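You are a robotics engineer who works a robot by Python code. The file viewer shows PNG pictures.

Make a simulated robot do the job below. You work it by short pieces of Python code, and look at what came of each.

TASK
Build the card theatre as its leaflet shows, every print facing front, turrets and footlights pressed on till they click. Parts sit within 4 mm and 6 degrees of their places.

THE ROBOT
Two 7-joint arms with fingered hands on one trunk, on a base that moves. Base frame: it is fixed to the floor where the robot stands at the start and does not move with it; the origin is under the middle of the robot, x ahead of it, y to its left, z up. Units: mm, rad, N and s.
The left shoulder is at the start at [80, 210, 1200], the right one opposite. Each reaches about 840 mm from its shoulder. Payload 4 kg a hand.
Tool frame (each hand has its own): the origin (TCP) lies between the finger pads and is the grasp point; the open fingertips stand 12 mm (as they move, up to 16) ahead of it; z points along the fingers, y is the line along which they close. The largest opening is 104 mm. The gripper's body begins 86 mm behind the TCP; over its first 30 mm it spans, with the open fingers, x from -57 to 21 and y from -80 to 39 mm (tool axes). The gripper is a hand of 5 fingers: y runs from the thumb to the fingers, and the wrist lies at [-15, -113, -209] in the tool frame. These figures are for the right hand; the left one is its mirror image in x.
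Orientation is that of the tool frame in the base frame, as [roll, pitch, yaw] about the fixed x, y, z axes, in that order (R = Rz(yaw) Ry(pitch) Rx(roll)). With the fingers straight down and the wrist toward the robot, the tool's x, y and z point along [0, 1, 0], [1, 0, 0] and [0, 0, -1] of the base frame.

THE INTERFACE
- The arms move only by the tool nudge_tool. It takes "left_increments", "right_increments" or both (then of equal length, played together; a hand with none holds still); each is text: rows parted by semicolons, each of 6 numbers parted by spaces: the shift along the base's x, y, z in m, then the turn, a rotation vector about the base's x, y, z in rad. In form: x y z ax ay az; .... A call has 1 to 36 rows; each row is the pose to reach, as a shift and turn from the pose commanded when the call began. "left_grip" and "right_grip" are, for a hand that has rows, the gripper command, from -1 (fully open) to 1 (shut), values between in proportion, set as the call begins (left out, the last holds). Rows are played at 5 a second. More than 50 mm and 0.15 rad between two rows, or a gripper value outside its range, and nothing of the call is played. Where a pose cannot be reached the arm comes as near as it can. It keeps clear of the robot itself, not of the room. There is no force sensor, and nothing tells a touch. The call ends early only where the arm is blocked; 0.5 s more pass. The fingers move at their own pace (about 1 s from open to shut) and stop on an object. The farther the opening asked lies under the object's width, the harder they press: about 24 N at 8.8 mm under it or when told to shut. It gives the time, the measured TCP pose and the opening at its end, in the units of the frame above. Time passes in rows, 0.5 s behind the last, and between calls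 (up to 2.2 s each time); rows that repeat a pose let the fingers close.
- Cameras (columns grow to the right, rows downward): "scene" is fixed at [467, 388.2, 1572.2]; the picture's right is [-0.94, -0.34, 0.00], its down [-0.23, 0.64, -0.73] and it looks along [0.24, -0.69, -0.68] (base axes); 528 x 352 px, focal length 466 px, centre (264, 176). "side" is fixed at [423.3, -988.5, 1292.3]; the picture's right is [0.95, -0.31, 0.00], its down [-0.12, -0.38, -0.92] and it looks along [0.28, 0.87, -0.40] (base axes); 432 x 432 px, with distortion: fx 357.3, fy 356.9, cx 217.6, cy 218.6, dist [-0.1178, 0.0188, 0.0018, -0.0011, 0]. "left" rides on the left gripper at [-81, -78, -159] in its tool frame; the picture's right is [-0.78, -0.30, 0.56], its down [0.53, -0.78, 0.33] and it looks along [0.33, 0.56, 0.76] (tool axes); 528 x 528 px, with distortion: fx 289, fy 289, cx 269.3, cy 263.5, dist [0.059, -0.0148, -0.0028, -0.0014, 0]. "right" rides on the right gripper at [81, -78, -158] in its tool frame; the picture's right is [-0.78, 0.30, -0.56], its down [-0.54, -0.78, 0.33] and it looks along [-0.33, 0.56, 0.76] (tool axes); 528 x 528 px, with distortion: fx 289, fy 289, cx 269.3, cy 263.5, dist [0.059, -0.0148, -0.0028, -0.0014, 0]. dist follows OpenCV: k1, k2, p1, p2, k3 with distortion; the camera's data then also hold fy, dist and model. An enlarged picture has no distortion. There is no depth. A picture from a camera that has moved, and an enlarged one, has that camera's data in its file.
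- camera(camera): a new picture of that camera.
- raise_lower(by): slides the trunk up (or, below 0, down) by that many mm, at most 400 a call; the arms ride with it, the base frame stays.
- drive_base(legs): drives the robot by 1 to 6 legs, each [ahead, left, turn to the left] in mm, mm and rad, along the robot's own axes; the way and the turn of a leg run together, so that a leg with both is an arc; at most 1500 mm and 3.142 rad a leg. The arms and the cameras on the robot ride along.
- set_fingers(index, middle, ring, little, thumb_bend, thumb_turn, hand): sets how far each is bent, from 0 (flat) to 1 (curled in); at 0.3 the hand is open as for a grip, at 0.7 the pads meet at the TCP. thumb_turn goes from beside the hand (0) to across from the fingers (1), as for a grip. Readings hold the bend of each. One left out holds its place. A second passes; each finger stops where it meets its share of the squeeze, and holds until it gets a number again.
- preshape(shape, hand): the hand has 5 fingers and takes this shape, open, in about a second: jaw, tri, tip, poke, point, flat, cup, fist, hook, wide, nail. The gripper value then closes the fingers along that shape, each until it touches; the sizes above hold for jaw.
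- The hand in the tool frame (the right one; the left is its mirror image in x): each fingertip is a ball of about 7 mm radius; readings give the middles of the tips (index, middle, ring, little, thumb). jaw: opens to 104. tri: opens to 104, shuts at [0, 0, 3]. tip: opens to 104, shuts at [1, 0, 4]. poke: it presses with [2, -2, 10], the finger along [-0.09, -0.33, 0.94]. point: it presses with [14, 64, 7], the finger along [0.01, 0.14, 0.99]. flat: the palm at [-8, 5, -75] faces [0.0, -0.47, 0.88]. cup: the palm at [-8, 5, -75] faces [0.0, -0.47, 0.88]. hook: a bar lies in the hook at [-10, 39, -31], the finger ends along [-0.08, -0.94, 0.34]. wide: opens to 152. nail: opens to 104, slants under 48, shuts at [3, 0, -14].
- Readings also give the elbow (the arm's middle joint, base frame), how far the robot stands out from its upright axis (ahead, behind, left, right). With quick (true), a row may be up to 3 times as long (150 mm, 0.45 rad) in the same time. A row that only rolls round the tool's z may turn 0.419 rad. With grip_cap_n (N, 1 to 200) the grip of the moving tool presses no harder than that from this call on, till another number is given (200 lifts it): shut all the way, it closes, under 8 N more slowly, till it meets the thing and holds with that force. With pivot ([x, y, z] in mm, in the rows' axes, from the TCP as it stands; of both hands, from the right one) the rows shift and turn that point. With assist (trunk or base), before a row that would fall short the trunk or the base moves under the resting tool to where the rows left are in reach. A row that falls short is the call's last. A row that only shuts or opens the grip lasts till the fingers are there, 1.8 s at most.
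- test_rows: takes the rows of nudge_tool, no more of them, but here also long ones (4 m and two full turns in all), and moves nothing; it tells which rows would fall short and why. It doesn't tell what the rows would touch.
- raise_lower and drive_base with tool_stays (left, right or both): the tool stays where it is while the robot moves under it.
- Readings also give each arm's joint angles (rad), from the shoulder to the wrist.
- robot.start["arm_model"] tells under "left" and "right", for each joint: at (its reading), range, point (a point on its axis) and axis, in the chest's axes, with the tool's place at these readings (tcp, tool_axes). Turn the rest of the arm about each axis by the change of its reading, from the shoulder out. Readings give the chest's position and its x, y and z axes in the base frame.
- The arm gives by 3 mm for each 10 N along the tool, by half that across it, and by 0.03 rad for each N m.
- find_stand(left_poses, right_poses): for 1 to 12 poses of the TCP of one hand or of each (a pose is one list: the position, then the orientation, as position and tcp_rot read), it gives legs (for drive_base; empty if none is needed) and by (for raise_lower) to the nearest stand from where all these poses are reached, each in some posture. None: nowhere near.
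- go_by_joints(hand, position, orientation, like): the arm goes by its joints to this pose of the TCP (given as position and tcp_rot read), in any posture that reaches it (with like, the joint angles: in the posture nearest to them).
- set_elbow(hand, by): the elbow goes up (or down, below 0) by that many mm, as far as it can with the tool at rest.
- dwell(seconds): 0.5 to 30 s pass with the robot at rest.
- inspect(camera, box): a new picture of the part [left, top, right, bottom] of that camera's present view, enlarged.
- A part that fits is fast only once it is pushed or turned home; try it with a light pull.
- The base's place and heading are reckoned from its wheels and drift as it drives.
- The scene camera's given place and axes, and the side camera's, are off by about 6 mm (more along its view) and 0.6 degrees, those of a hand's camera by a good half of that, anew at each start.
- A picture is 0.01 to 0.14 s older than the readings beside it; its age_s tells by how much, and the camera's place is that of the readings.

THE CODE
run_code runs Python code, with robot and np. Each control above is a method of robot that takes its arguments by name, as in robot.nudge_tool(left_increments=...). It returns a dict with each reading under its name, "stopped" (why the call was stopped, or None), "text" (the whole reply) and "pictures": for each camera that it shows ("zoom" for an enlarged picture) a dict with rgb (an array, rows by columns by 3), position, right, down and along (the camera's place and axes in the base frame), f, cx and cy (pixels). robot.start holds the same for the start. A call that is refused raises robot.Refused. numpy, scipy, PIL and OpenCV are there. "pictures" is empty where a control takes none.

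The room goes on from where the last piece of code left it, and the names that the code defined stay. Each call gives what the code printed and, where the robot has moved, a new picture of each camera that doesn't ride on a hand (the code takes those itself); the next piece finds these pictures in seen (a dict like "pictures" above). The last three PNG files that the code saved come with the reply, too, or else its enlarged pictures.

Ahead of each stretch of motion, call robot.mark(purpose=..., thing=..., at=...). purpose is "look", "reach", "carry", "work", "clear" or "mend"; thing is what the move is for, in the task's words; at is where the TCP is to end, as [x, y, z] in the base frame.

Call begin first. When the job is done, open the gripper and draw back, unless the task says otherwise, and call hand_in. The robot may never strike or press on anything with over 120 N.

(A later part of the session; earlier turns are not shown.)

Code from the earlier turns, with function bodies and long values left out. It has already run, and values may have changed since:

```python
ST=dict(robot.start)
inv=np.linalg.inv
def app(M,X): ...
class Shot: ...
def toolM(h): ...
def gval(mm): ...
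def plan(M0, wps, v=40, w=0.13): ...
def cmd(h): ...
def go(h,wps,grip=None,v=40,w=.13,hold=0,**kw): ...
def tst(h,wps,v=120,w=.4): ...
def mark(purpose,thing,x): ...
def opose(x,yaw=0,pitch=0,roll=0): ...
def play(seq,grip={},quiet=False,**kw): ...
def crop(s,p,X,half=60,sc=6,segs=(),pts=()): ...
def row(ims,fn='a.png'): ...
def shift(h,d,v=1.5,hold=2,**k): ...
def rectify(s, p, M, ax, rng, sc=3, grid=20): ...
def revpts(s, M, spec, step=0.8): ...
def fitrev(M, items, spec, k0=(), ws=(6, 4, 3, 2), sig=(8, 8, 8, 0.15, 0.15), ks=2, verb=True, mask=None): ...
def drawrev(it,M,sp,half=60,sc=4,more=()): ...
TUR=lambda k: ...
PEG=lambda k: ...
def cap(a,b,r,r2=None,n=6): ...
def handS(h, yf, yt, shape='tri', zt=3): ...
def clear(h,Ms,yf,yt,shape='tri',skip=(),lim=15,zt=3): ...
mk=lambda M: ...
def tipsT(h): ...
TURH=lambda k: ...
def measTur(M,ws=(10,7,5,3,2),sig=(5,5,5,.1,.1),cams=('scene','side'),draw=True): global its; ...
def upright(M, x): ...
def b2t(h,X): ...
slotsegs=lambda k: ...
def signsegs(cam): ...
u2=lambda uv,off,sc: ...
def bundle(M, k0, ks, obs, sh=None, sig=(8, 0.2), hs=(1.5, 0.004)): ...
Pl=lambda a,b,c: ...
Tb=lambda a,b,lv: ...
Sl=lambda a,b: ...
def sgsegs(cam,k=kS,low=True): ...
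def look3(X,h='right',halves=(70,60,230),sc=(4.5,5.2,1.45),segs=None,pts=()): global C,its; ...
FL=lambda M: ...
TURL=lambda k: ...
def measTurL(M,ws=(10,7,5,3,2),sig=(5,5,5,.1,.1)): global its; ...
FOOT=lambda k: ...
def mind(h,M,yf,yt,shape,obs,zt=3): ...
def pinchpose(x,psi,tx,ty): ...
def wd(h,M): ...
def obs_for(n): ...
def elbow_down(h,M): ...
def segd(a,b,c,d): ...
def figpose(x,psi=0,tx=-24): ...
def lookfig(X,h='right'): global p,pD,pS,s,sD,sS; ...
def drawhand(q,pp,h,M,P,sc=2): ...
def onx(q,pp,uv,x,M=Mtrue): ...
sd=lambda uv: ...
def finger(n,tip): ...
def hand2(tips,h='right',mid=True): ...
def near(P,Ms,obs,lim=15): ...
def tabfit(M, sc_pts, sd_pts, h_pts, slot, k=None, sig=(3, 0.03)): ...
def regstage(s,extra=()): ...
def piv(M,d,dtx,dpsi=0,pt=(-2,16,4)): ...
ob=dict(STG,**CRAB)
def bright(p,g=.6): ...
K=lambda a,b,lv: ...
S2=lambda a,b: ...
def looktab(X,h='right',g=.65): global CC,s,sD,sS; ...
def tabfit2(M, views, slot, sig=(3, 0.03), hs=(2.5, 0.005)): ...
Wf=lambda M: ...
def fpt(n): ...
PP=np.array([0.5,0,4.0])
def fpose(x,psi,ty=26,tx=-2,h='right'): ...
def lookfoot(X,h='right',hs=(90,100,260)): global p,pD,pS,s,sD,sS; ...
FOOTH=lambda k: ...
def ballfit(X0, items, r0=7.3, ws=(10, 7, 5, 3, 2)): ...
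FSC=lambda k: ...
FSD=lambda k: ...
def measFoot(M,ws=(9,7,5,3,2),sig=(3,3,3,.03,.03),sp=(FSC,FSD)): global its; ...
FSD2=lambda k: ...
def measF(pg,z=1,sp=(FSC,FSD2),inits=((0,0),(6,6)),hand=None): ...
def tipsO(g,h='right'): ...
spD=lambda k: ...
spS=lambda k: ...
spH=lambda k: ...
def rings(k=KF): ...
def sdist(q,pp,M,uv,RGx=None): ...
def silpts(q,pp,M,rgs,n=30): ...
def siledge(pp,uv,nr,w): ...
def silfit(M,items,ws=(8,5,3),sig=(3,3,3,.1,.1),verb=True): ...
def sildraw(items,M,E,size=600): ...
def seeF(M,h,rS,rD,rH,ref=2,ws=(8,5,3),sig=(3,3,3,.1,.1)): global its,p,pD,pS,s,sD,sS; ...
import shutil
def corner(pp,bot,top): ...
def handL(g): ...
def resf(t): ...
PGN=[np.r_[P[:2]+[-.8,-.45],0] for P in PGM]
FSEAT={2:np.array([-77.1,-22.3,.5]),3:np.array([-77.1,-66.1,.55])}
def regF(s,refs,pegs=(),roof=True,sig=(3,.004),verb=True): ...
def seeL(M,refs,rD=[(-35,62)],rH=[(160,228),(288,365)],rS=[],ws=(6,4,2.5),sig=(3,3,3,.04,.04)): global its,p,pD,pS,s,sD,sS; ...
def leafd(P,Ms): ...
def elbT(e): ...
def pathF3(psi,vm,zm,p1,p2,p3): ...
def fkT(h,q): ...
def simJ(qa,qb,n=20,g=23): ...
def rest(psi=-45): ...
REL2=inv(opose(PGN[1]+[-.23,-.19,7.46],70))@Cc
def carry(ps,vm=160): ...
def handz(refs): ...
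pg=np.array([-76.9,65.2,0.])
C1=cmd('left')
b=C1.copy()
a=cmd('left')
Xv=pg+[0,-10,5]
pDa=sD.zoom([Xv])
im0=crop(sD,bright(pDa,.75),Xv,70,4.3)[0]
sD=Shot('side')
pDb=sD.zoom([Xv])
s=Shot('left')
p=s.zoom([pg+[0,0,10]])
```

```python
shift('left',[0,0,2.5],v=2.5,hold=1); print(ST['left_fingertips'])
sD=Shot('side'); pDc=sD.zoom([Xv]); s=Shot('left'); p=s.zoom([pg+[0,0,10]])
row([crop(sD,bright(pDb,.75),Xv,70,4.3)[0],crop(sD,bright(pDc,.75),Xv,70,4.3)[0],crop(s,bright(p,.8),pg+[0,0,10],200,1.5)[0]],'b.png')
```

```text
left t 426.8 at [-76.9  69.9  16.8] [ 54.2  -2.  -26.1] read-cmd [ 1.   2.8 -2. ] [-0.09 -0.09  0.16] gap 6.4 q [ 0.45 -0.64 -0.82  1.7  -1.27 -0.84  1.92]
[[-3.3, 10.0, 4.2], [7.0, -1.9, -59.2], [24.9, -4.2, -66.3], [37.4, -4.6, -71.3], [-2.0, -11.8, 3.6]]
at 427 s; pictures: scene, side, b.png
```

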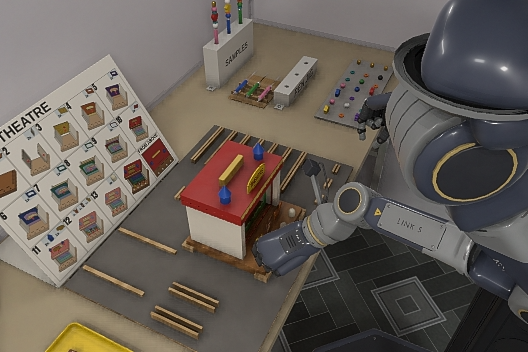

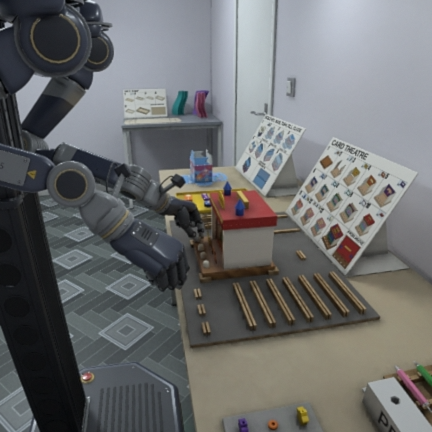

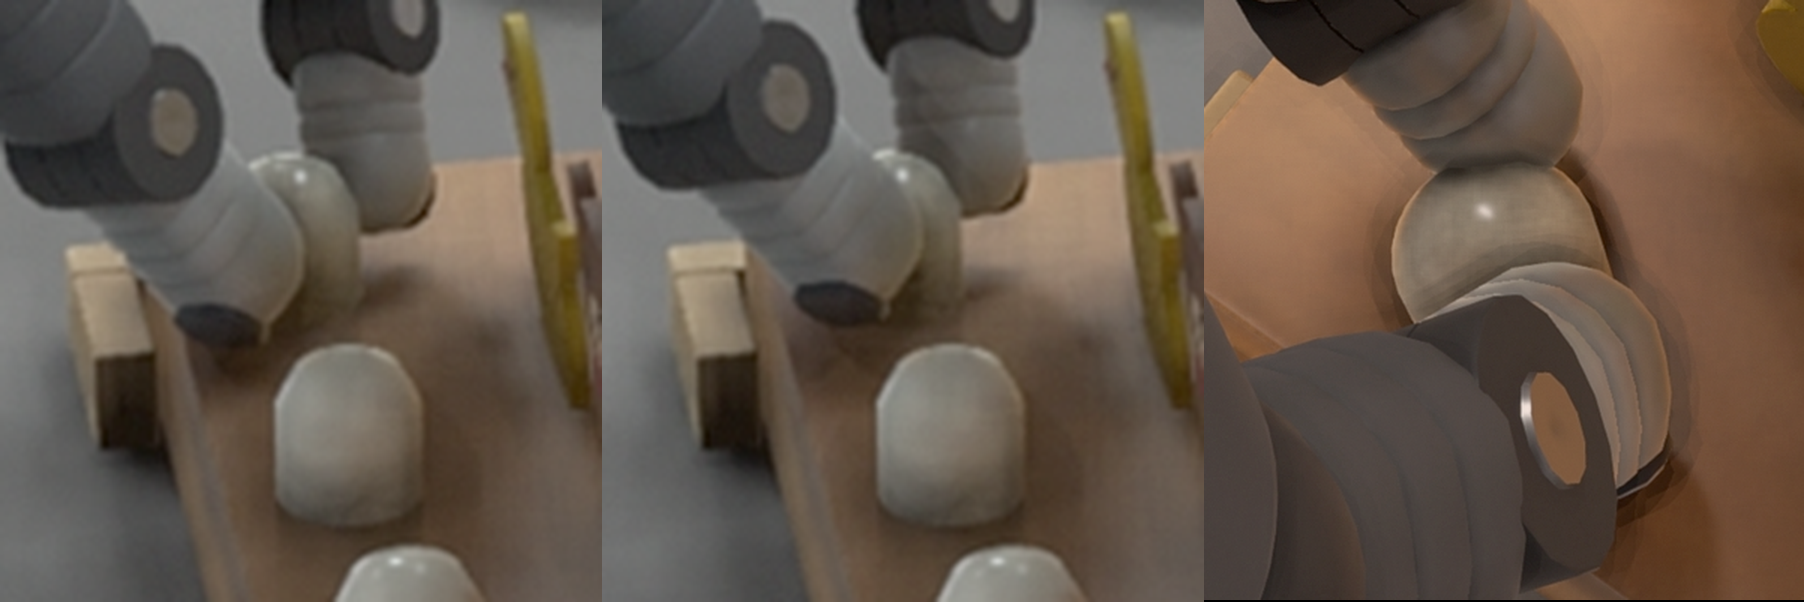

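```python
shift('left',[-0.4,0.3,2.2],v=2.2,hold=1,grip=1,grip_cap_n=18); print(ST['left_fingertips'])
sD=Shot('side'); pDd=sD.zoom([Xv]); s=Shot('left'); p=s.zoom([pg+[0,0,10]])
row([crop(sD,bright(pDc,.75),Xv,70,4.3)[0],crop(sD,bright(pDd,.75),Xv,70,4.3)[0],crop(s,bright(p,.8),pg+[0,0,10],200,1.5)[0]],'b.png')
```

```text
left t 427.7 at [-77.8  68.7  19. ] [ 54.2  -2.  -26.4] read-cmd [ 0.6  1.3 -2. ] [-0.26 -0.32  0.16] gap 4.8 q [ 0.45 -0.64 -0.82  1.71 -1.27 -0.85  1.92]
[[-0.9, 9.5, 5.3], [7.0, -1.9, -59.2], [24.9, -4.2, -66.3], [37.4, -4.6, -71.3], [-6.1, -9.0, 1.2]]
at 428 s; pictures: scene, side, b.png
```

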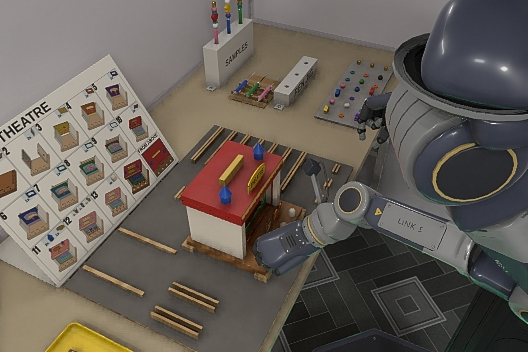

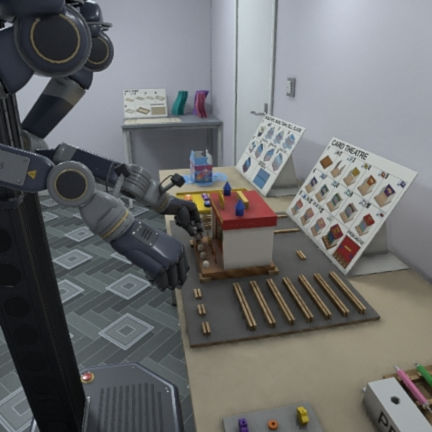

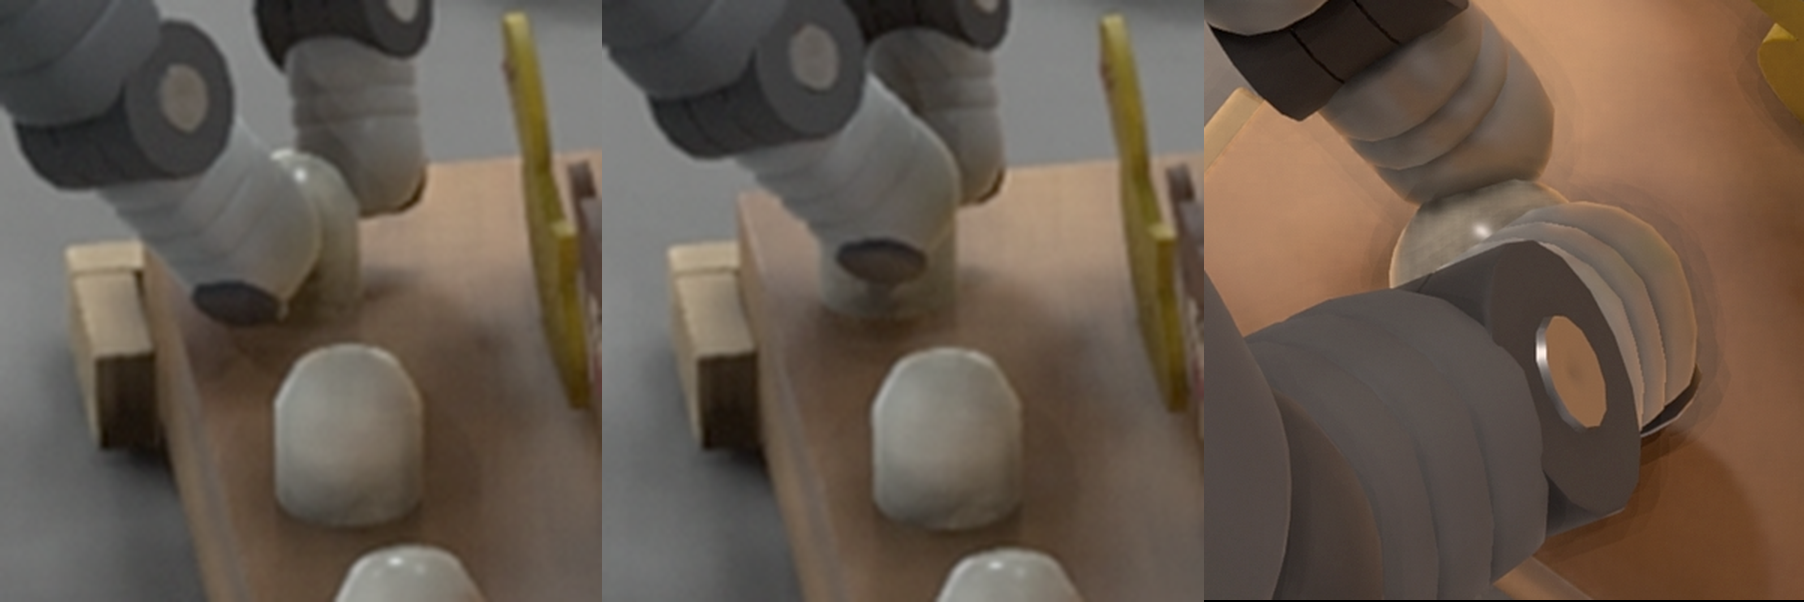

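```python
c0=cmd('left'); w1=c0.copy(); w1[:3,3]+=[-6,0,16]
mark('clear','last footlight',w1[:3,3])
play({'left':[c0]*2+plan(c0,[w1],8)},{'left':gval(22)})
def sideZ():
    sD=Shot('side'); out=[]; its_=[]
    for n,rg in ((0,[(190,350)]),(1,[(190,350)]),(2,[(190,350)]),(3,[(190,350)])):
        R=np.array([-77.4,PGN[n][1],.8]); pp=sD.zoom([R+[0,0,7]]); M,E=silfit(opose(R),[(sD,pp,rg,1)],ws=(6,4,3),sig=(2,.02,2,.001,.001)); out.append(M[:3,3])
    return sD,out
sD,out=sideZ()
pp=sD.zoom([(-77,0,5)]); crop(sD,bright(pp,.75),(-77,0,5),170,3)[0].save('a.png')
```

```text
left t 430.1 at [-84.3  67.   36.8] [ 54.2  -1.9 -26.3] read-cmd [ 0.1 -0.4 -0.2] [-0.28 -0.17  0.17] gap 20.9 q [ 0.43 -0.67 -0.83  1.78 -1.26 -0.87  1.88]
sil pos [-77.4   65.49   1.8 ] tilt [ 0. -0.] sd [0.08 0.02 0.08] [0.1 0.1] rms [0.65] [41]
sil pos [-77.34  21.25   0.57] tilt [-0.  0.] sd [0.06 0.02 0.07] [0.1 0.1] rms [0.17] [41]
sil pos [-77.45 -22.43   0.85] tilt [0. 0.] sd [0.06 0.02 0.07] [0.1 0.1] rms [0.2] [41]
sil pos [-77.53 -66.26   0.9 ] tilt [-0.  0.] sd [0.06 0.02 0.07] [0.1 0.1] rms [0.14] [41]
at 430 s; pictures: scene, side, a.png
```

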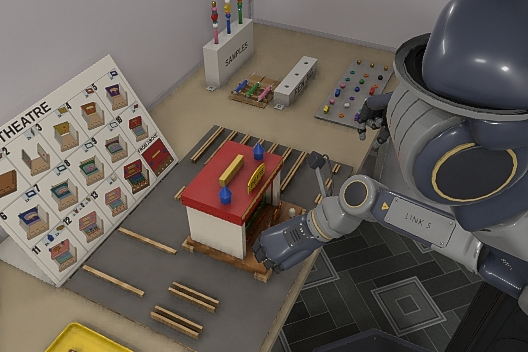

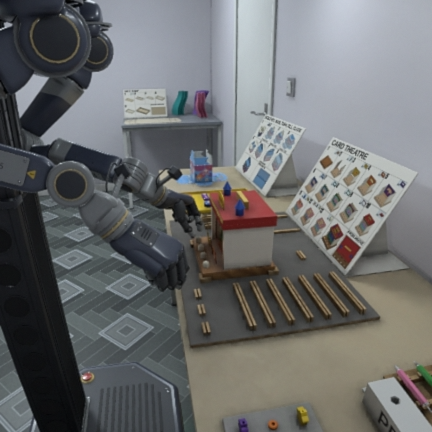

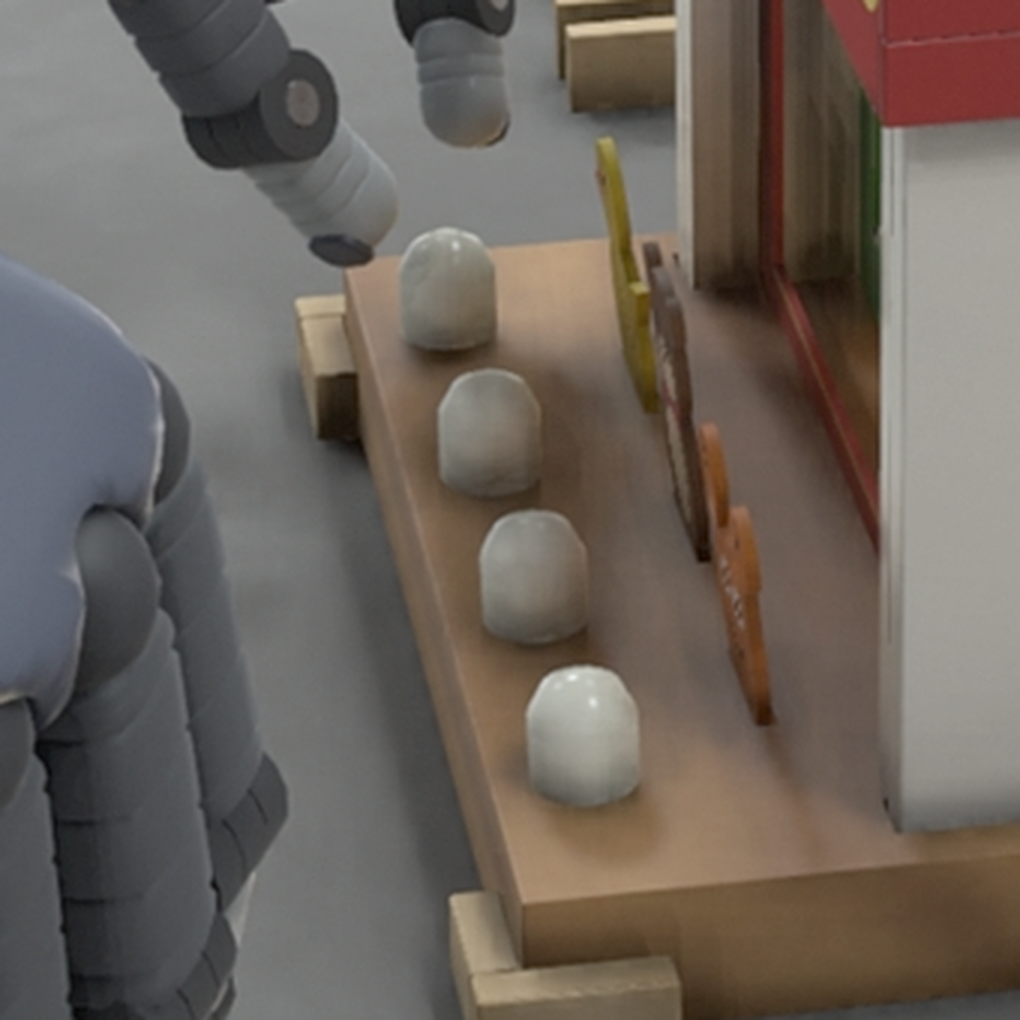

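```python
b=C1.copy(); b[:3,3]+=[-0.4,-.2,-5.0]; a=b.copy(); a[:3,3]+=[0,0,12]
mark('mend','last footlight (pull raised it; lift clear and press again)',b[:3,3])
go('left',[(a,10),(b,6)],hold=0,quiet=True)
play({'left':[b]},{'left':1},grip_cap_n=12); print(ST['left_fingertips'])
pg=np.array([-77.3,65.0,0.]); Xv=pg+[0,-10,5]
def topz(n=0,z=1.8,rg=[(262,325)],u=None):
    sD=Shot('side'); R=np.array([-77.4,PGN[n][1],z]); pp=sD.zoom([Xv]); M,E=silfit(opose(R),[(sD,pp,rg,1)],ws=(6,4,3),sig=(.4,.02,3,.001,.001)); return M[2,3],crop(sD,bright(pp,.75),Xv,70,3.5)[0]
z0,i0=topz(); ims=[i0]; z=z0
for k in range(2):
    shift('left',[0,0,1.1],v=1.1,hold=0); z,i=topz(z=z+.2); ims.append(i)
row(ims)
```

```text
left t 433.4 at [-78.7  66.8  13.9] [ 54.   -1.7 -26.5] read-cmd [ 0.1 -0.4 -0.7] [-0.54 -0.18  0.01] gap 6.4 q [ 0.44 -0.64 -0.82  1.7  -1.27 -0.84  1.93]
[[-0.6, 12.6, 4.4], [8.6, -3.8, -51.1], [25.0, -7.3, -59.3], [36.0, -7.9, -64.6], [-1.6, -10.5, 3.8]]
sil pos [-77.37  65.49   1.42] tilt [-0. -0.] sd [0.15 0.02 0.12] [0.1 0.1] rms [0.08] [16]
left t 434.6 at [-78.5  67.   14.1] [ 54.2  -1.8 -26.2] read-cmd [ 0.4 -0.2 -1.6] [-0.32 -0.06  0.18] gap 6.1 q [ 0.44 -0.64 -0.82  1.7  -1.27 -0.84  1.93]
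sil pos [-77.25  65.49   1.47] tilt [ 0. -0.] sd [0.15 0.02 0.12] [0.1 0.1] rms [0.11] [16]
left t 435.4 at [-78.4  67.1  14.3] [ 54.2  -1.8 -26.2] read-cmd [ 0.5 -0.1 -2.5] [-0.32 -0.06  0.18] gap 6.0 q [ 0.44 -0.64 -0.82  1.7  -1.27 -0.84  1.93]
sil pos [-77.16  65.49   1.67] tilt [ 0. -0.] sd [0.16 0.02 0.13] [0.1 0.1] rms [0.19] [16]
at 436 s; pictures: scene, side, a.png
```

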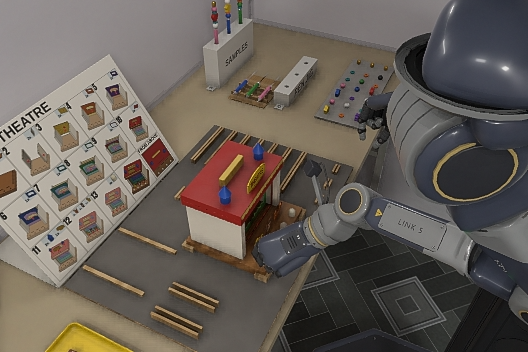

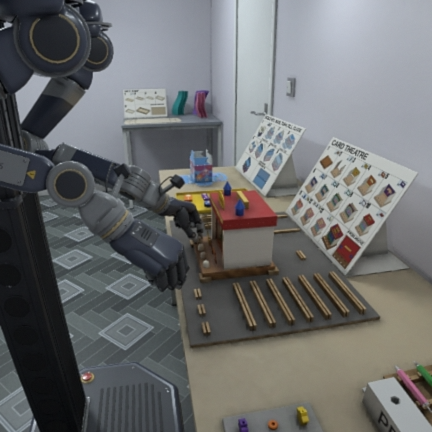

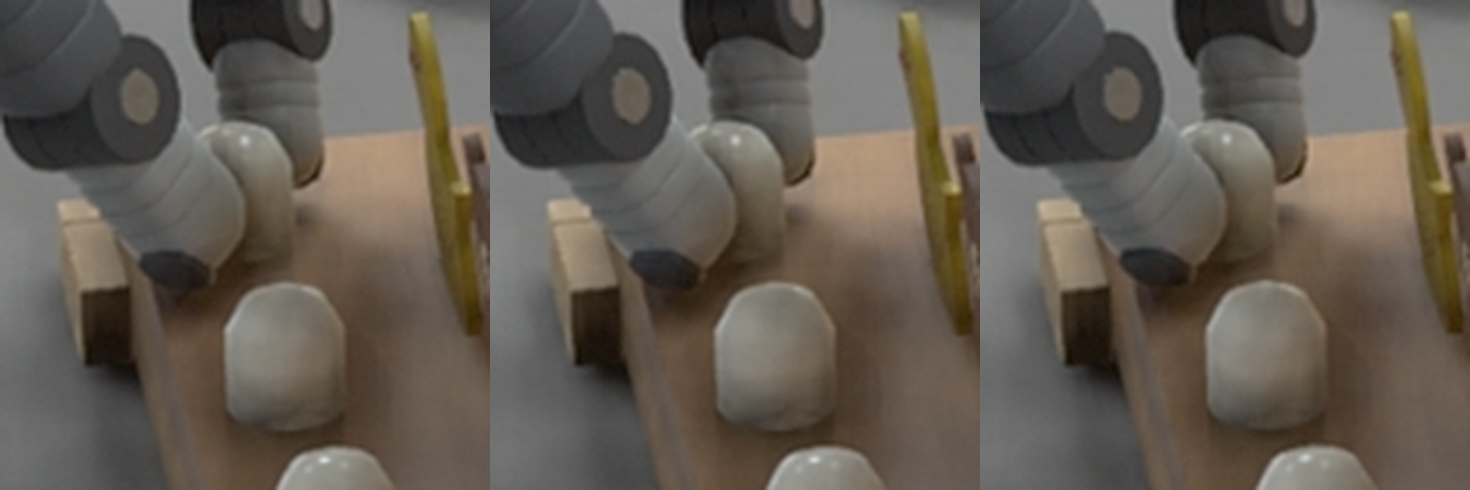

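```python
mark('work','last footlight (press home)',C1[:3,3]+[-.5,-.6,-8.5])
b=C1.copy(); b[:3,3]+=[-0.4,-.2,-4.6]; go('left',[b],v=2,quiet=True)
a=C1.copy(); a[:3,3]+=[-0.1,-.6,-1.7]
play({'left':[b,b,a,a]},{'left':gval(19)},quiet=True)
play({'left':[a]},{'left':1},grip_cap_n=18); print(ST['left_fingertips'])
shift('left',[-0.6,-0.1,-8.2],v=2,hold=2); print(ST['left_fingertips'])
Mf=seeL(opose(pg+[0,0,0.4]),[FSEAT[1]+[-.15,0,0],FSEAT[2]+[-.3,0,0]],rD=[(-75,-25),(-5,45)],rH=[(160,222),(300,360)],ws=(6,4,2.5),sig=(.5,.4,3,.08,.08))
```

```text
left t 439.6 at [-78.1  69.9  17. ] [ 54.2  -2.  -26.4] read-cmd [ 0.4  3.1 -0.9] [-0.23 -0.28  0.22] gap 7.9 q [ 0.44 -0.64 -0.82  1.7  -1.27 -0.85  1.93]
[[-1.4, 9.5, 4.8], [8.7, -4.3, -52.2], [24.9, -6.8, -60.8], [35.4, -7.5, -65.3], [-0.3, -11.4, 1.5]]
left t 441.4 at [-77.4  69.8  15.3] [ 54.1  -2.3 -26.8] read-cmd [1.8 3.1 5.6] [-0.22 -0.78  0.09] gap 8.0 q [ 0.44 -0.63 -0.81  1.69 -1.28 -0.84  1.95]
[[-2.6, 9.7, 4.0], [9.3, -3.2, -57.2], [25.1, -4.5, -65.8], [36.1, -6.2, -70.9], [-1.5, -12.4, 2.7]]
cam [-1.03 -0.74 -0.51] [-0.4   0.15 -0.24] rms 0.63 roof pts 40
sil pos [-77.    65.09   0.76] tilt [-3.3 -2.4] sd [0.1  0.27 0.19] [1.6 0.4] rms [0.61, 0.59] [26, 32]
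rel peg [0.3  0.09 0.76]
at 441 s; pictures: scene, side, a.png
```

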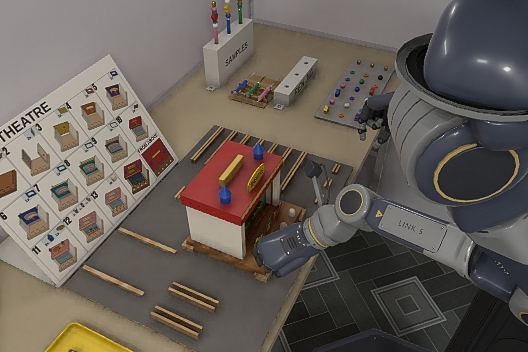

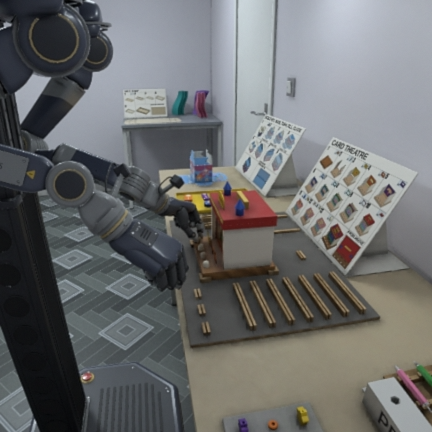

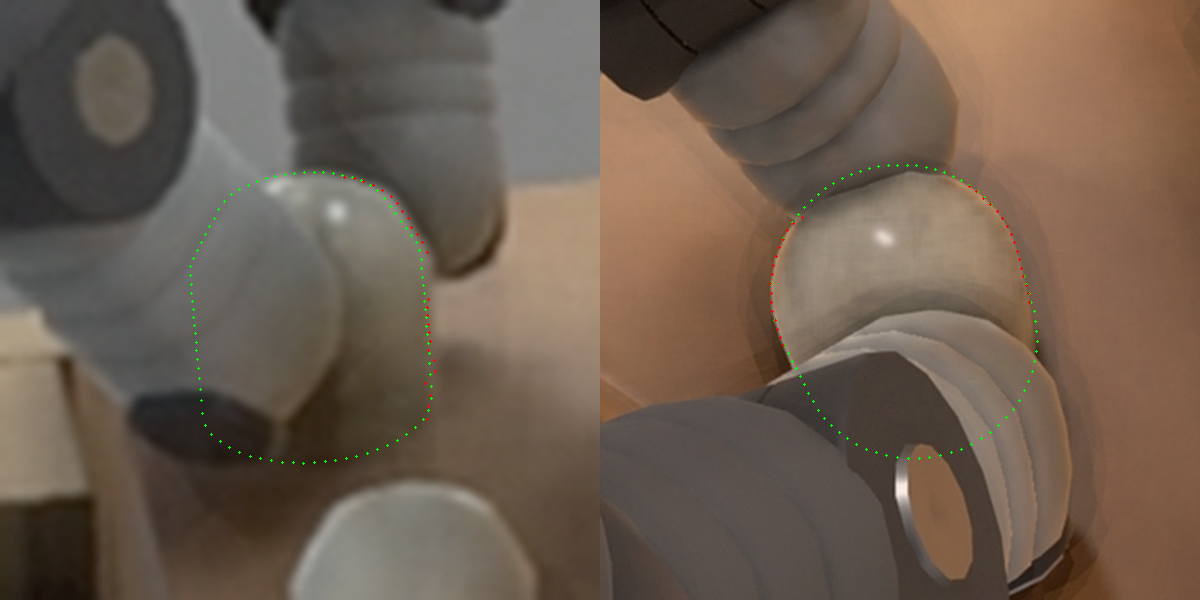

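```python
shift('left',[1.0,0.3,-1.6],v=1,hold=1); print(ST['left_fingertips'])
Mf=seeL(opose(pg+[0,0,0.4]),[FSEAT[1]+[-.15,0,0],FSEAT[2]+[-.3,0,0]],rD=[(-75,-25),(-5,45)],rH=[(160,222),(300,360)],ws=(6,4,2.5),sig=(.5,.4,3,.08,.08)); shutil.copy('a.png','pressed.png')
c=cmd('left'); a=c.copy(); a[:3,3]+=[-.3,-.1,7]; w1=a.copy(); w1[:3,3]+=[-6,0,18]
mark('clear','last footlight',w1[:3,3])
go('left',[a],v=3.5,quiet=True)
play({'left':[a]*2+plan(a,[w1],8)},{'left':gval(22)})
sD,out=sideZ()
pp=sD.zoom([(-77,0,5)]); crop(sD,bright(pp,.75),(-77,0,5),170,3)[0].save('a.png')
```

```text
left t 442.2 at [-77.2  68.4  16. ] [ 54.1  -2.2 -26.8] read-cmd [0.9 1.4 7.9] [-0.3  -0.72  0.09] gap 8.1 q [ 0.44 -0.63 -0.81  1.69 -1.28 -0.84  1.94]
[[-2.6, 9.7, 4.0], [9.3, -3.2, -57.2], [25.1, -4.5, -65.8], [36.1, -6.2, -70.9], [-1.5, -12.4, 2.7]]
cam [-2.34 -2.14 -0.7 ] [ 0.1  -0.14 -0.24] rms 0.24 roof pts 40
sil pos [-76.91  65.05   0.59] tilt [-2.6 -2.2] sd [0.12 0.27 0.2 ] [1.8 0.5] rms [0.88, 0.51] [26, 32]
rel peg [0.39 0.05 0.59]
left t 445.4 at [-83.2  67.8  32.6] [ 54.2  -2.  -26.4] read-cmd [ 1.3  0.9 -0.5] [-0.23 -0.28  0.16] gap 22.1 q [ 0.42 -0.67 -0.82  1.76 -1.26 -0.87  1.89]
sil pos [-76.65  65.49   0.53] tilt [ 0. -0.] sd [0.09 0.02 0.08] [0.1 0.1] rms [0.68] [41]
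sil pos [-76.95  21.25   0.89] tilt [-0. -0.] sd [0.06 0.02 0.07] [0.1 0.1] rms [0.17] [41]
sil pos [-77.18 -22.43   1.14] tilt [0. 0.] sd [0.06 0.02 0.07] [0.1 0.1] rms [0.16] [41]
sil pos [-77.45 -66.26   1.24] tilt [-0.  0.] sd [0.05 0.02 0.07] [0.1 0.1] rms [0.13] [41]
at 445 s; pictures: scene, side, pressed.png, a.png
```

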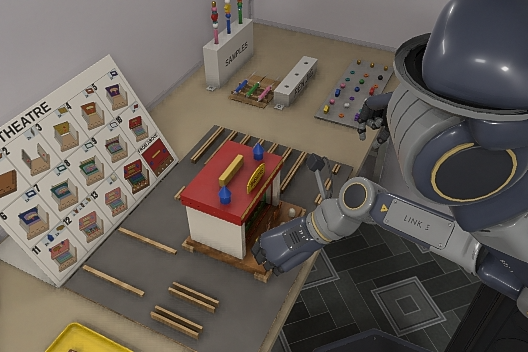

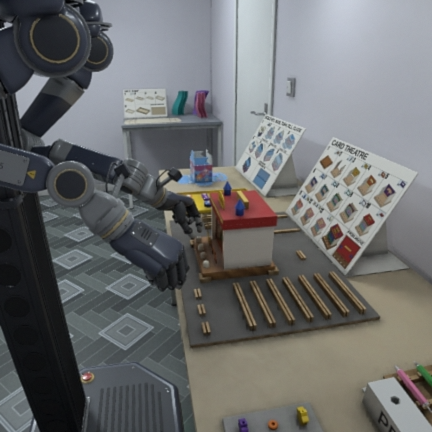

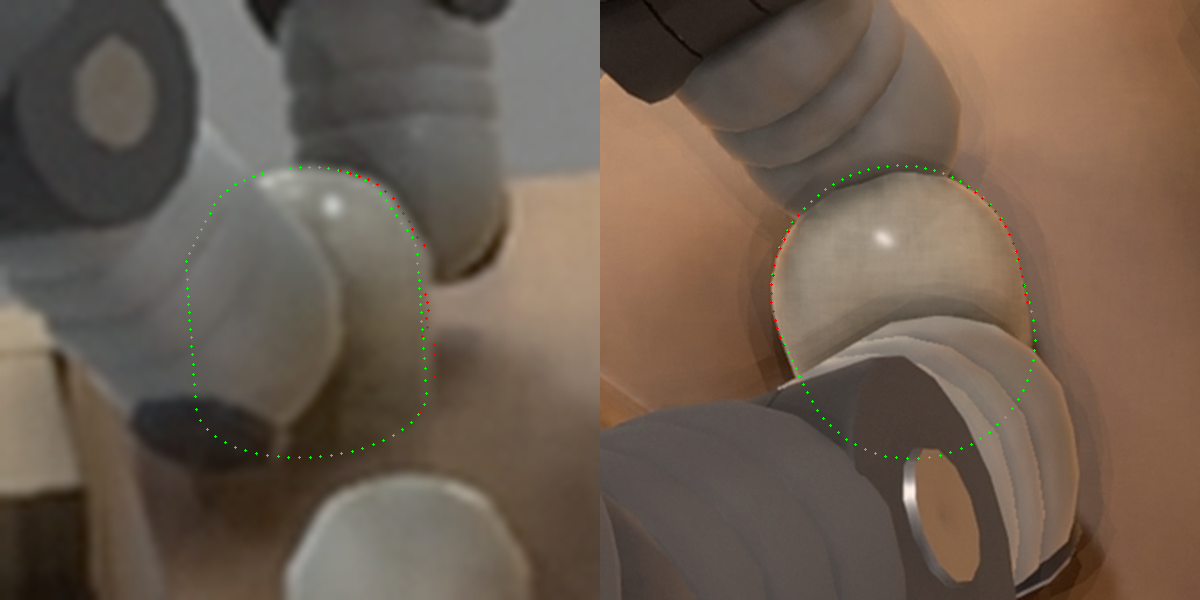

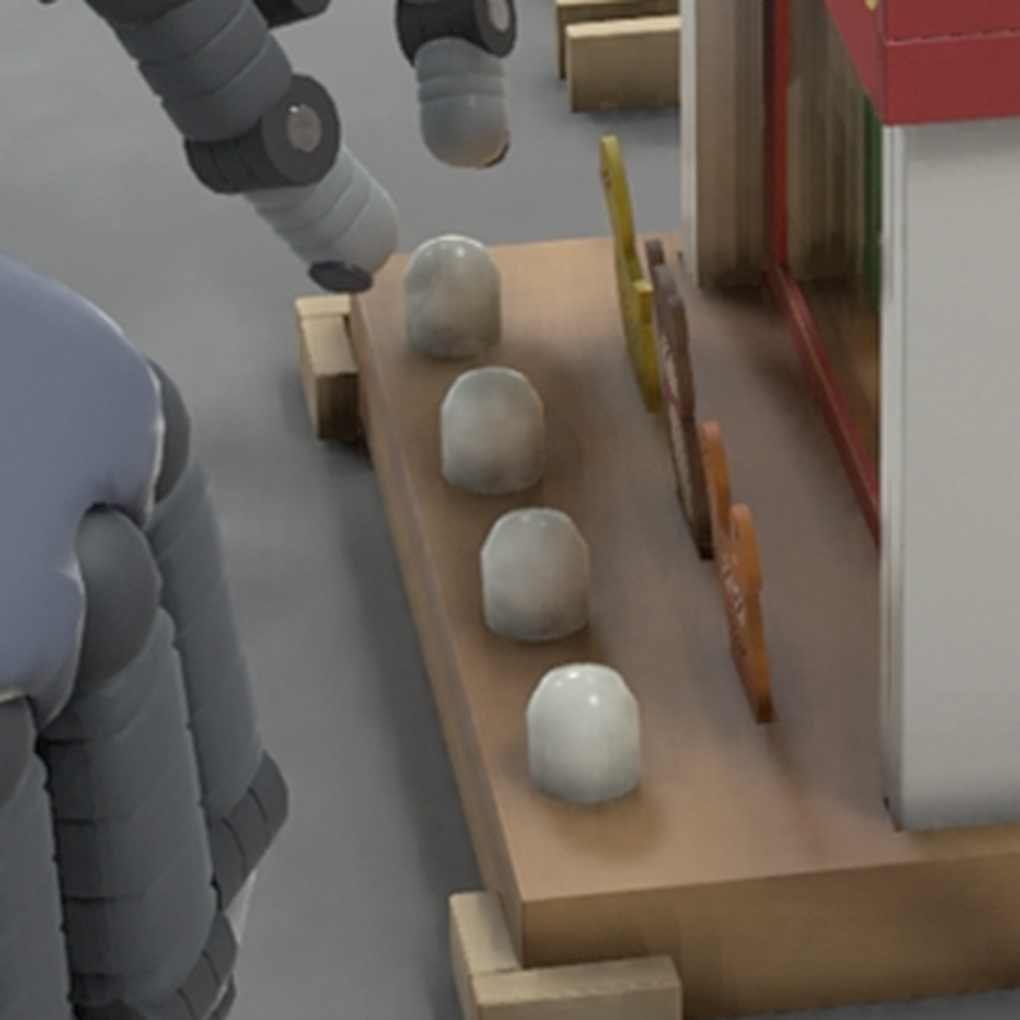

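```python
FS={0:np.array([-76.65,65.6,.3]),1:np.array([-76.95,21.7,.6]),2:np.array([-77.2,-22.0,.8]),3:np.array([-77.45,-65.8,.9])}
for n in range(4): ob['peg%d'%n]=(FS[n]-[7.5,7.5,.5],FS[n]+[7.5,7.5,14.2])
s=Shot('left'); M0_=s.M.copy(); regF(s,[FS[1],FS[2]]); pt=app(s.M@inv(M0_)@toolM('left'),PP*[-1,1,1]); eL=pt-app(cmd('left'),PP*[-1,1,1]); print('true-cmd',eL.round(2))
print('n1 earlier: pinch cmd rel footlight',app(opose([0,0,0],70)@REL2,PP*[-1,1,1]).round(2))
def tgt(n,psi,z=11.6): return np.r_[FS[n][:2],0]+1.1*np.array([-np.sin(np.radians(psi)),np.cos(np.radians(psi)),0])+[0,0,z]
wps=[]
for n in (1,2,3):
    for psi in (62,70):
        M=fpose(tgt(n,psi),psi,h='left'); print(n,psi,near(handL(21),[M],{k:v for k,v in ob.items() if k not in('plate','peg%d'%n,'mat')},14))
    wps+=[fpose(tgt(n,70,29),70,h='left'),fpose(tgt(n,70),70,h='left'),fpose(tgt(n,70,29),70,h='left')]
tst('left',wps,v=40,w=.13)
```

```text
cam [-1.89 -2.32 -0.69] [-0.19 -0.01  0.12] rms 0.35 roof pts 41
true-cmd [-1.09 -1.68 -1.4 ]
n1 earlier: pinch cmd rel footlight [ 0.3   0.36 14.44]
1 62 {('fingers', 'peg0'): (6.5, 0), ('fingers', 'duck'): (6.0, 0), ('thumb', 'peg2'): (12.1, 0)}
1 70 {('fingers', 'peg0'): (5.7, 0), ('fingers', 'duck'): (9.4, 0), ('thumb', 'peg2'): (9.4, 0)}
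2 62 {('fingers', 'peg1'): (6.1, 0), ('fingers', 'bear'): (6.3, 0), ('thumb', 'peg3'): (12.2, 0)}
2 70 {('fingers', 'peg1'): (5.3, 0), ('fingers', 'bear'): (9.7, 0), ('thumb', 'peg3'): (9.5, 0)}
3 62 {('fingers', 'cbody'): (8.0, 0), ('fingers', 'clawL'): (7.2, 0), ('fingers', 'clawR'): (9.5, 0), ('fingers', 'peg2'): (6.1, 0)}
3 70 {('fingers', 'cbody'): (11.4, 0), ('fingers', 'clawL'): (10.4, 0), ('fingers', 'clawR'): (12.6, 0), ('fingers', 'peg2'): (5.3, 0)}
8 every row is in reach
at 445 s; pictures: scene, side, 1921_zoom.png, 1922_zoom.png
```

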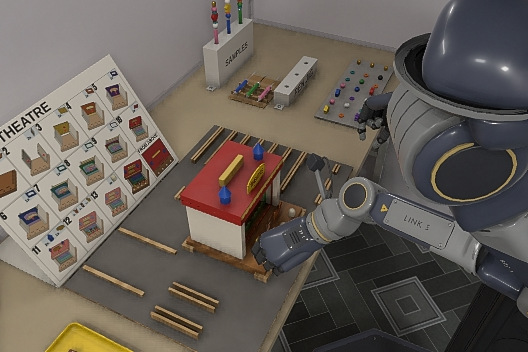

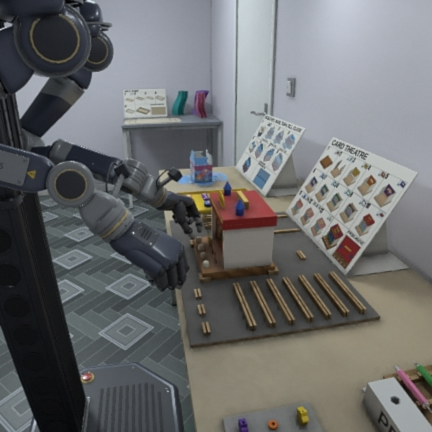

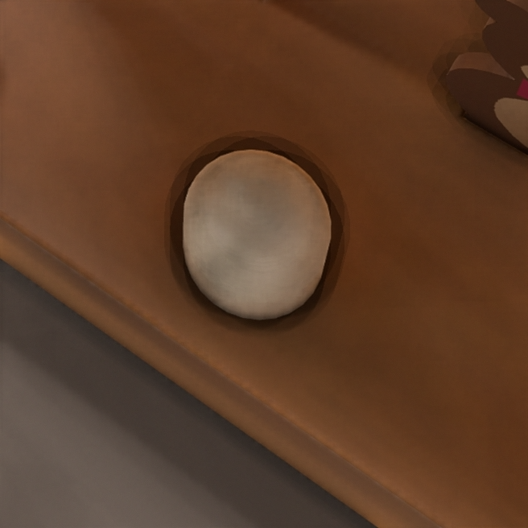

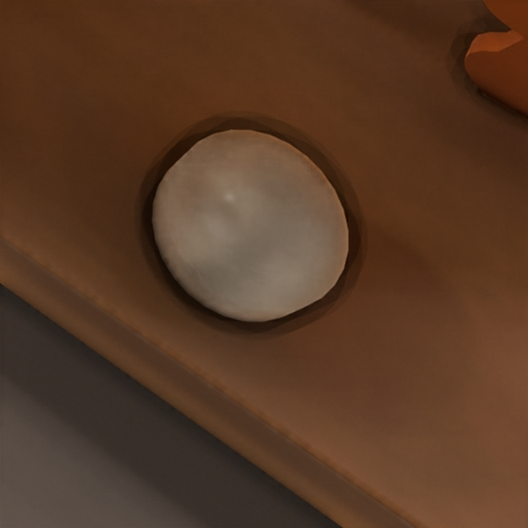

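```python
ps=66; eL=np.array([0,-1.3,-1.8])
def atF(n,z=11.6): return fpose(tgt(n,ps,z)-eL,ps,h='left')
def chk(n,refs):
    global pg
    pg=np.r_[FS[n][:2],0]
    M=seeL(opose(FS[n]),refs,rD=[(-90,-30)],rH=[(130,390)],ws=(12,7,4,3),sig=(1,1,.3,.03,.03))
    d=app(s.M@inv(Shot('left').M)@toolM('left'),PP*[-1,1,1])-np.r_[M[:2,3],0]; print('pinch true rel',d.round(2),'want',(tgt(n,ps)-pg).round(2)); return d
mark('reach','third footlight (press fully home)',atF(1)[:3,3])
go('left',[atF(1,29),(atF(1),7)],v=30,hold=1)
d=chk(1,[FS[2],FS[3]])
```

```text
left t 447.5 at [-79.6  24.1  15.4] [ 66.4  -2.  -26.1] read-cmd [ 0.4 -0.1 -1.3] [ 0.01 -0.08  0.39] gap 22.1 q [ 0.64 -0.51 -1.25  1.5  -1.32 -1.24  2.22]
cam [ 0.85 -1.62 -0.48] [-0.16 -0.12  0.23] rms 0.31 roof pts 45
sil pos [-77.03  21.54   0.79] tilt [0.4 0.2] sd [0.07 0.11 0.14] [0.7 0.5] rms [0.77, 0.49] [16, 66]
rel peg [-0.08 -0.16  0.79]
pinch true rel [-0.42  0.18 11.46] want [-1.    0.45 11.6 ]
at 448 s; pictures: scene, side, a.png
```

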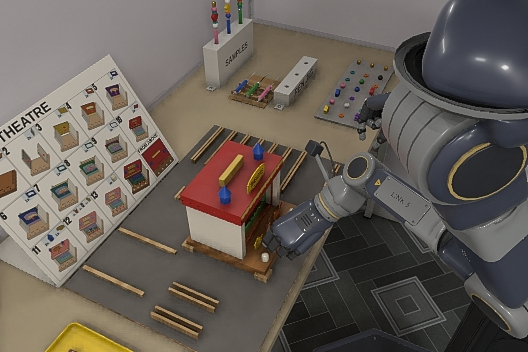

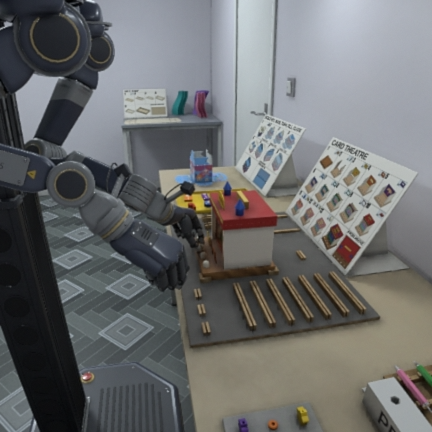

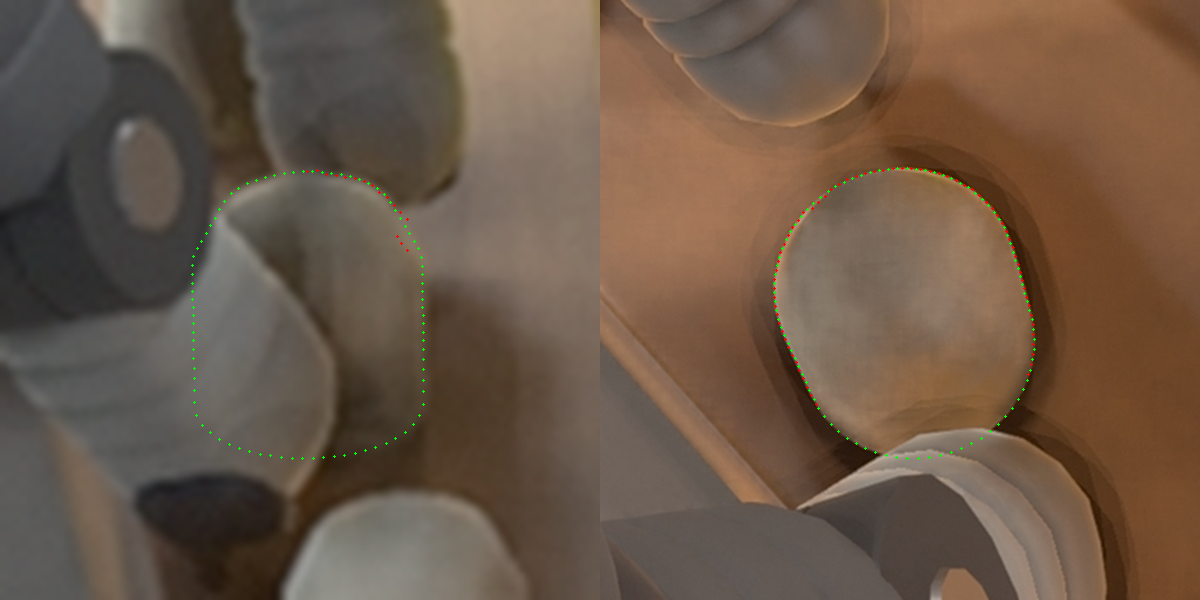

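```python
def pressF(n,corr,name,refs):
    a=cmd('left'); a[:3,3]+=corr
    mark('work',name+' (press fully home)',a[:3,3]+[0,0,-9])
    play({'left':[a]},{'left':1},grip_cap_n=18,quiet=True)
    shift('left',[-0.2,0,-9],v=2.3,hold=2); print(ST['left_fingertips'])
    return seeL(opose(FS[n]-[0,0,.5]),refs,rD=[(-70,-30),(-5,35)],rH=[(160,222),(300,360)],ws=(6,4,2.5),sig=(.5,.4,3,.08,.08))
Mf=pressF(1,[-.3,.1,1.0],'third footlight',[FS[2],FS[3]])
```

```text
left t 450.1 at [-78.7  25.5  14.5] [ 66.3  -2.1 -26.5] read-cmd [1.8 1.2 5.8] [-0.12 -0.47  0.25] gap 9.8 q [ 0.63 -0.5  -1.24  1.49 -1.32 -1.24  2.23]
[[-1.0, 10.8, 3.9], [7.9, -3.1, -54.8], [24.9, -6.4, -60.4], [36.4, -7.5, -67.5], [-0.7, -12.9, 3.3]]
cam [ 2.01 -0.51  0.55] [-1.1  -1.37 -0.36] rms 0.49 roof pts 46
sil pos [-76.77  23.09   1.88] tilt [ -6.  -12.2] sd [0.15 0.26 0.37] [1.8 1. ] rms [0.73, 0.65] [22, 32]
rel peg [0.18 1.39 1.88]
at 451 s; pictures: scene, side, a.png
```

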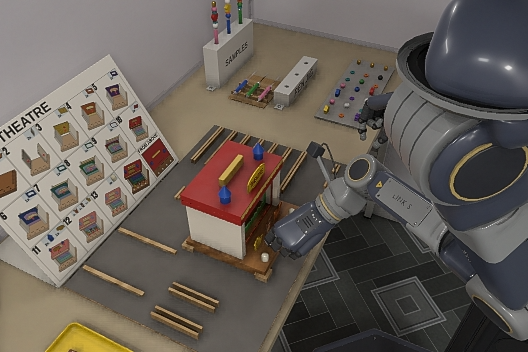

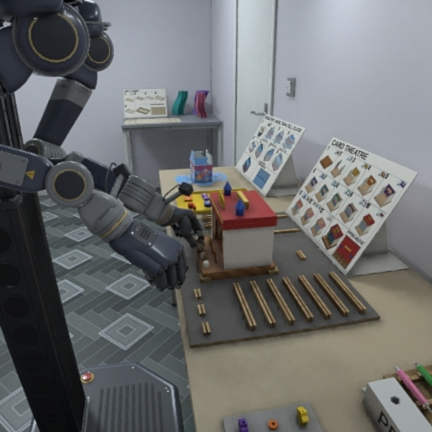

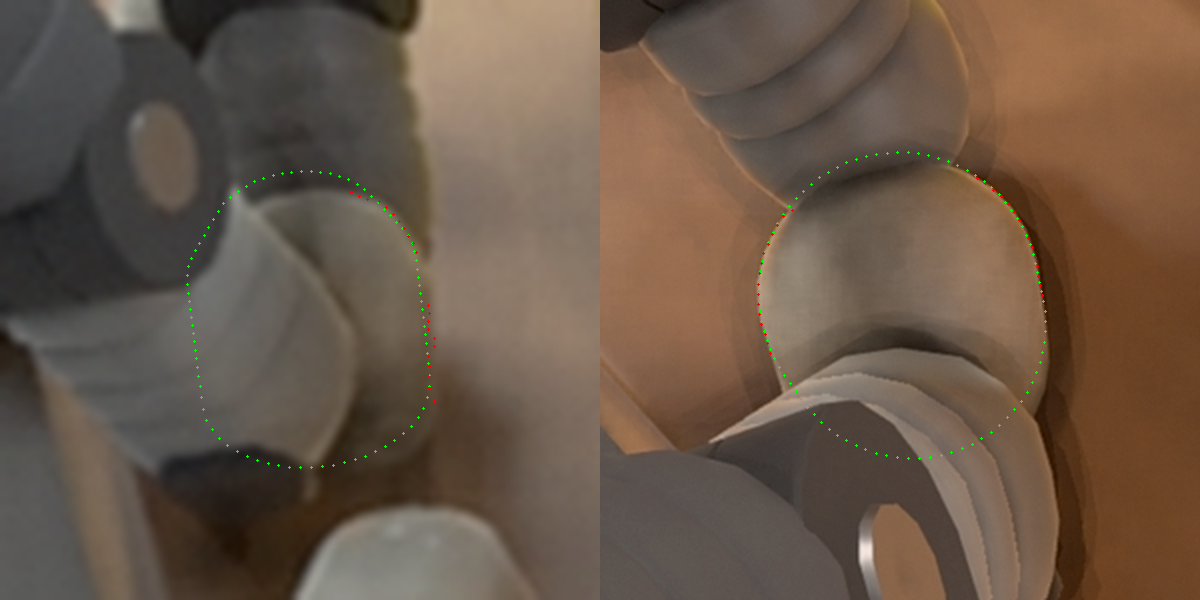

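```python
def sideN(n,z,rg):
    sD=Shot('side'); R=np.array([FS[n][0],PGN[n][1],z]); pp=sD.zoom([R+[0,0,7]]); it=[(sD,pp,rg,1)]; M,E=silfit(opose(R),it,ws=(6,4,3),sig=(1,.02,2,.001,.03)); return it,M,E
c=cmd('left'); a=c.copy(); a[:3,3]+=[0.3,0,6.5]; b=c.copy(); b[:3,3]+=[0.6,-.2,10.8]
go('left',[a],v=3.3,quiet=True)
play({'left':[a,a,b,b]},{'left':gval(18)},quiet=True)
play({'left':[b]},{'left':1},grip_cap_n=18); print(ST['left_fingertips'])
sD=Shot('side'); Xv=FS[1]+[0,-10,5]; pp=sD.zoom([Xv]); i0=crop(sD,bright(pp,.75),Xv,70,4.3)[0]
shift('left',[-0.3,0,-9],v=2.3,hold=2); print(ST['left_fingertips'])
sD=Shot('side'); pp=sD.zoom([Xv]); s=Shot('left'); p=s.zoom([FS[1]+[0,0,10]])
row([i0,crop(sD,bright(pp,.75),Xv,70,4.3)[0],crop(s,bright(p,.8),FS[1]+[0,0,10],200,1.5)[0]],'b.png')
```

```text
left t 457.3 at [-79.4  24.9  17.4] [ 66.3  -2.  -26. ] read-cmd [ 0.5  0.8 -2.2] [-0.02 -0.01  0.31] gap 7.4 q [ 0.64 -0.51 -1.24  1.51 -1.32 -1.25  2.21]
[[-1.2, 10.4, 3.8], [8.4, -4.0, -48.8], [23.9, -7.0, -57.2], [35.7, -8.3, -63.9], [0.2, -11.6, 2.9]]
left t 458.9 at [-79.3  26.3  14.6] [ 66.3  -2.2 -26.4] read-cmd [0.9 2.2 4.1] [ 0.   -0.46  0.24] gap 7.3 q [ 0.63 -0.5  -1.24  1.5  -1.32 -1.24  2.23]
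[[-1.0, 9.7, 3.7], [9.7, -4.5, -50.9], [24.9, -7.5, -58.5], [36.6, -6.4, -64.4], [-1.2, -12.0, 2.5]]
at 459 s; pictures: scene, side, b.png
```

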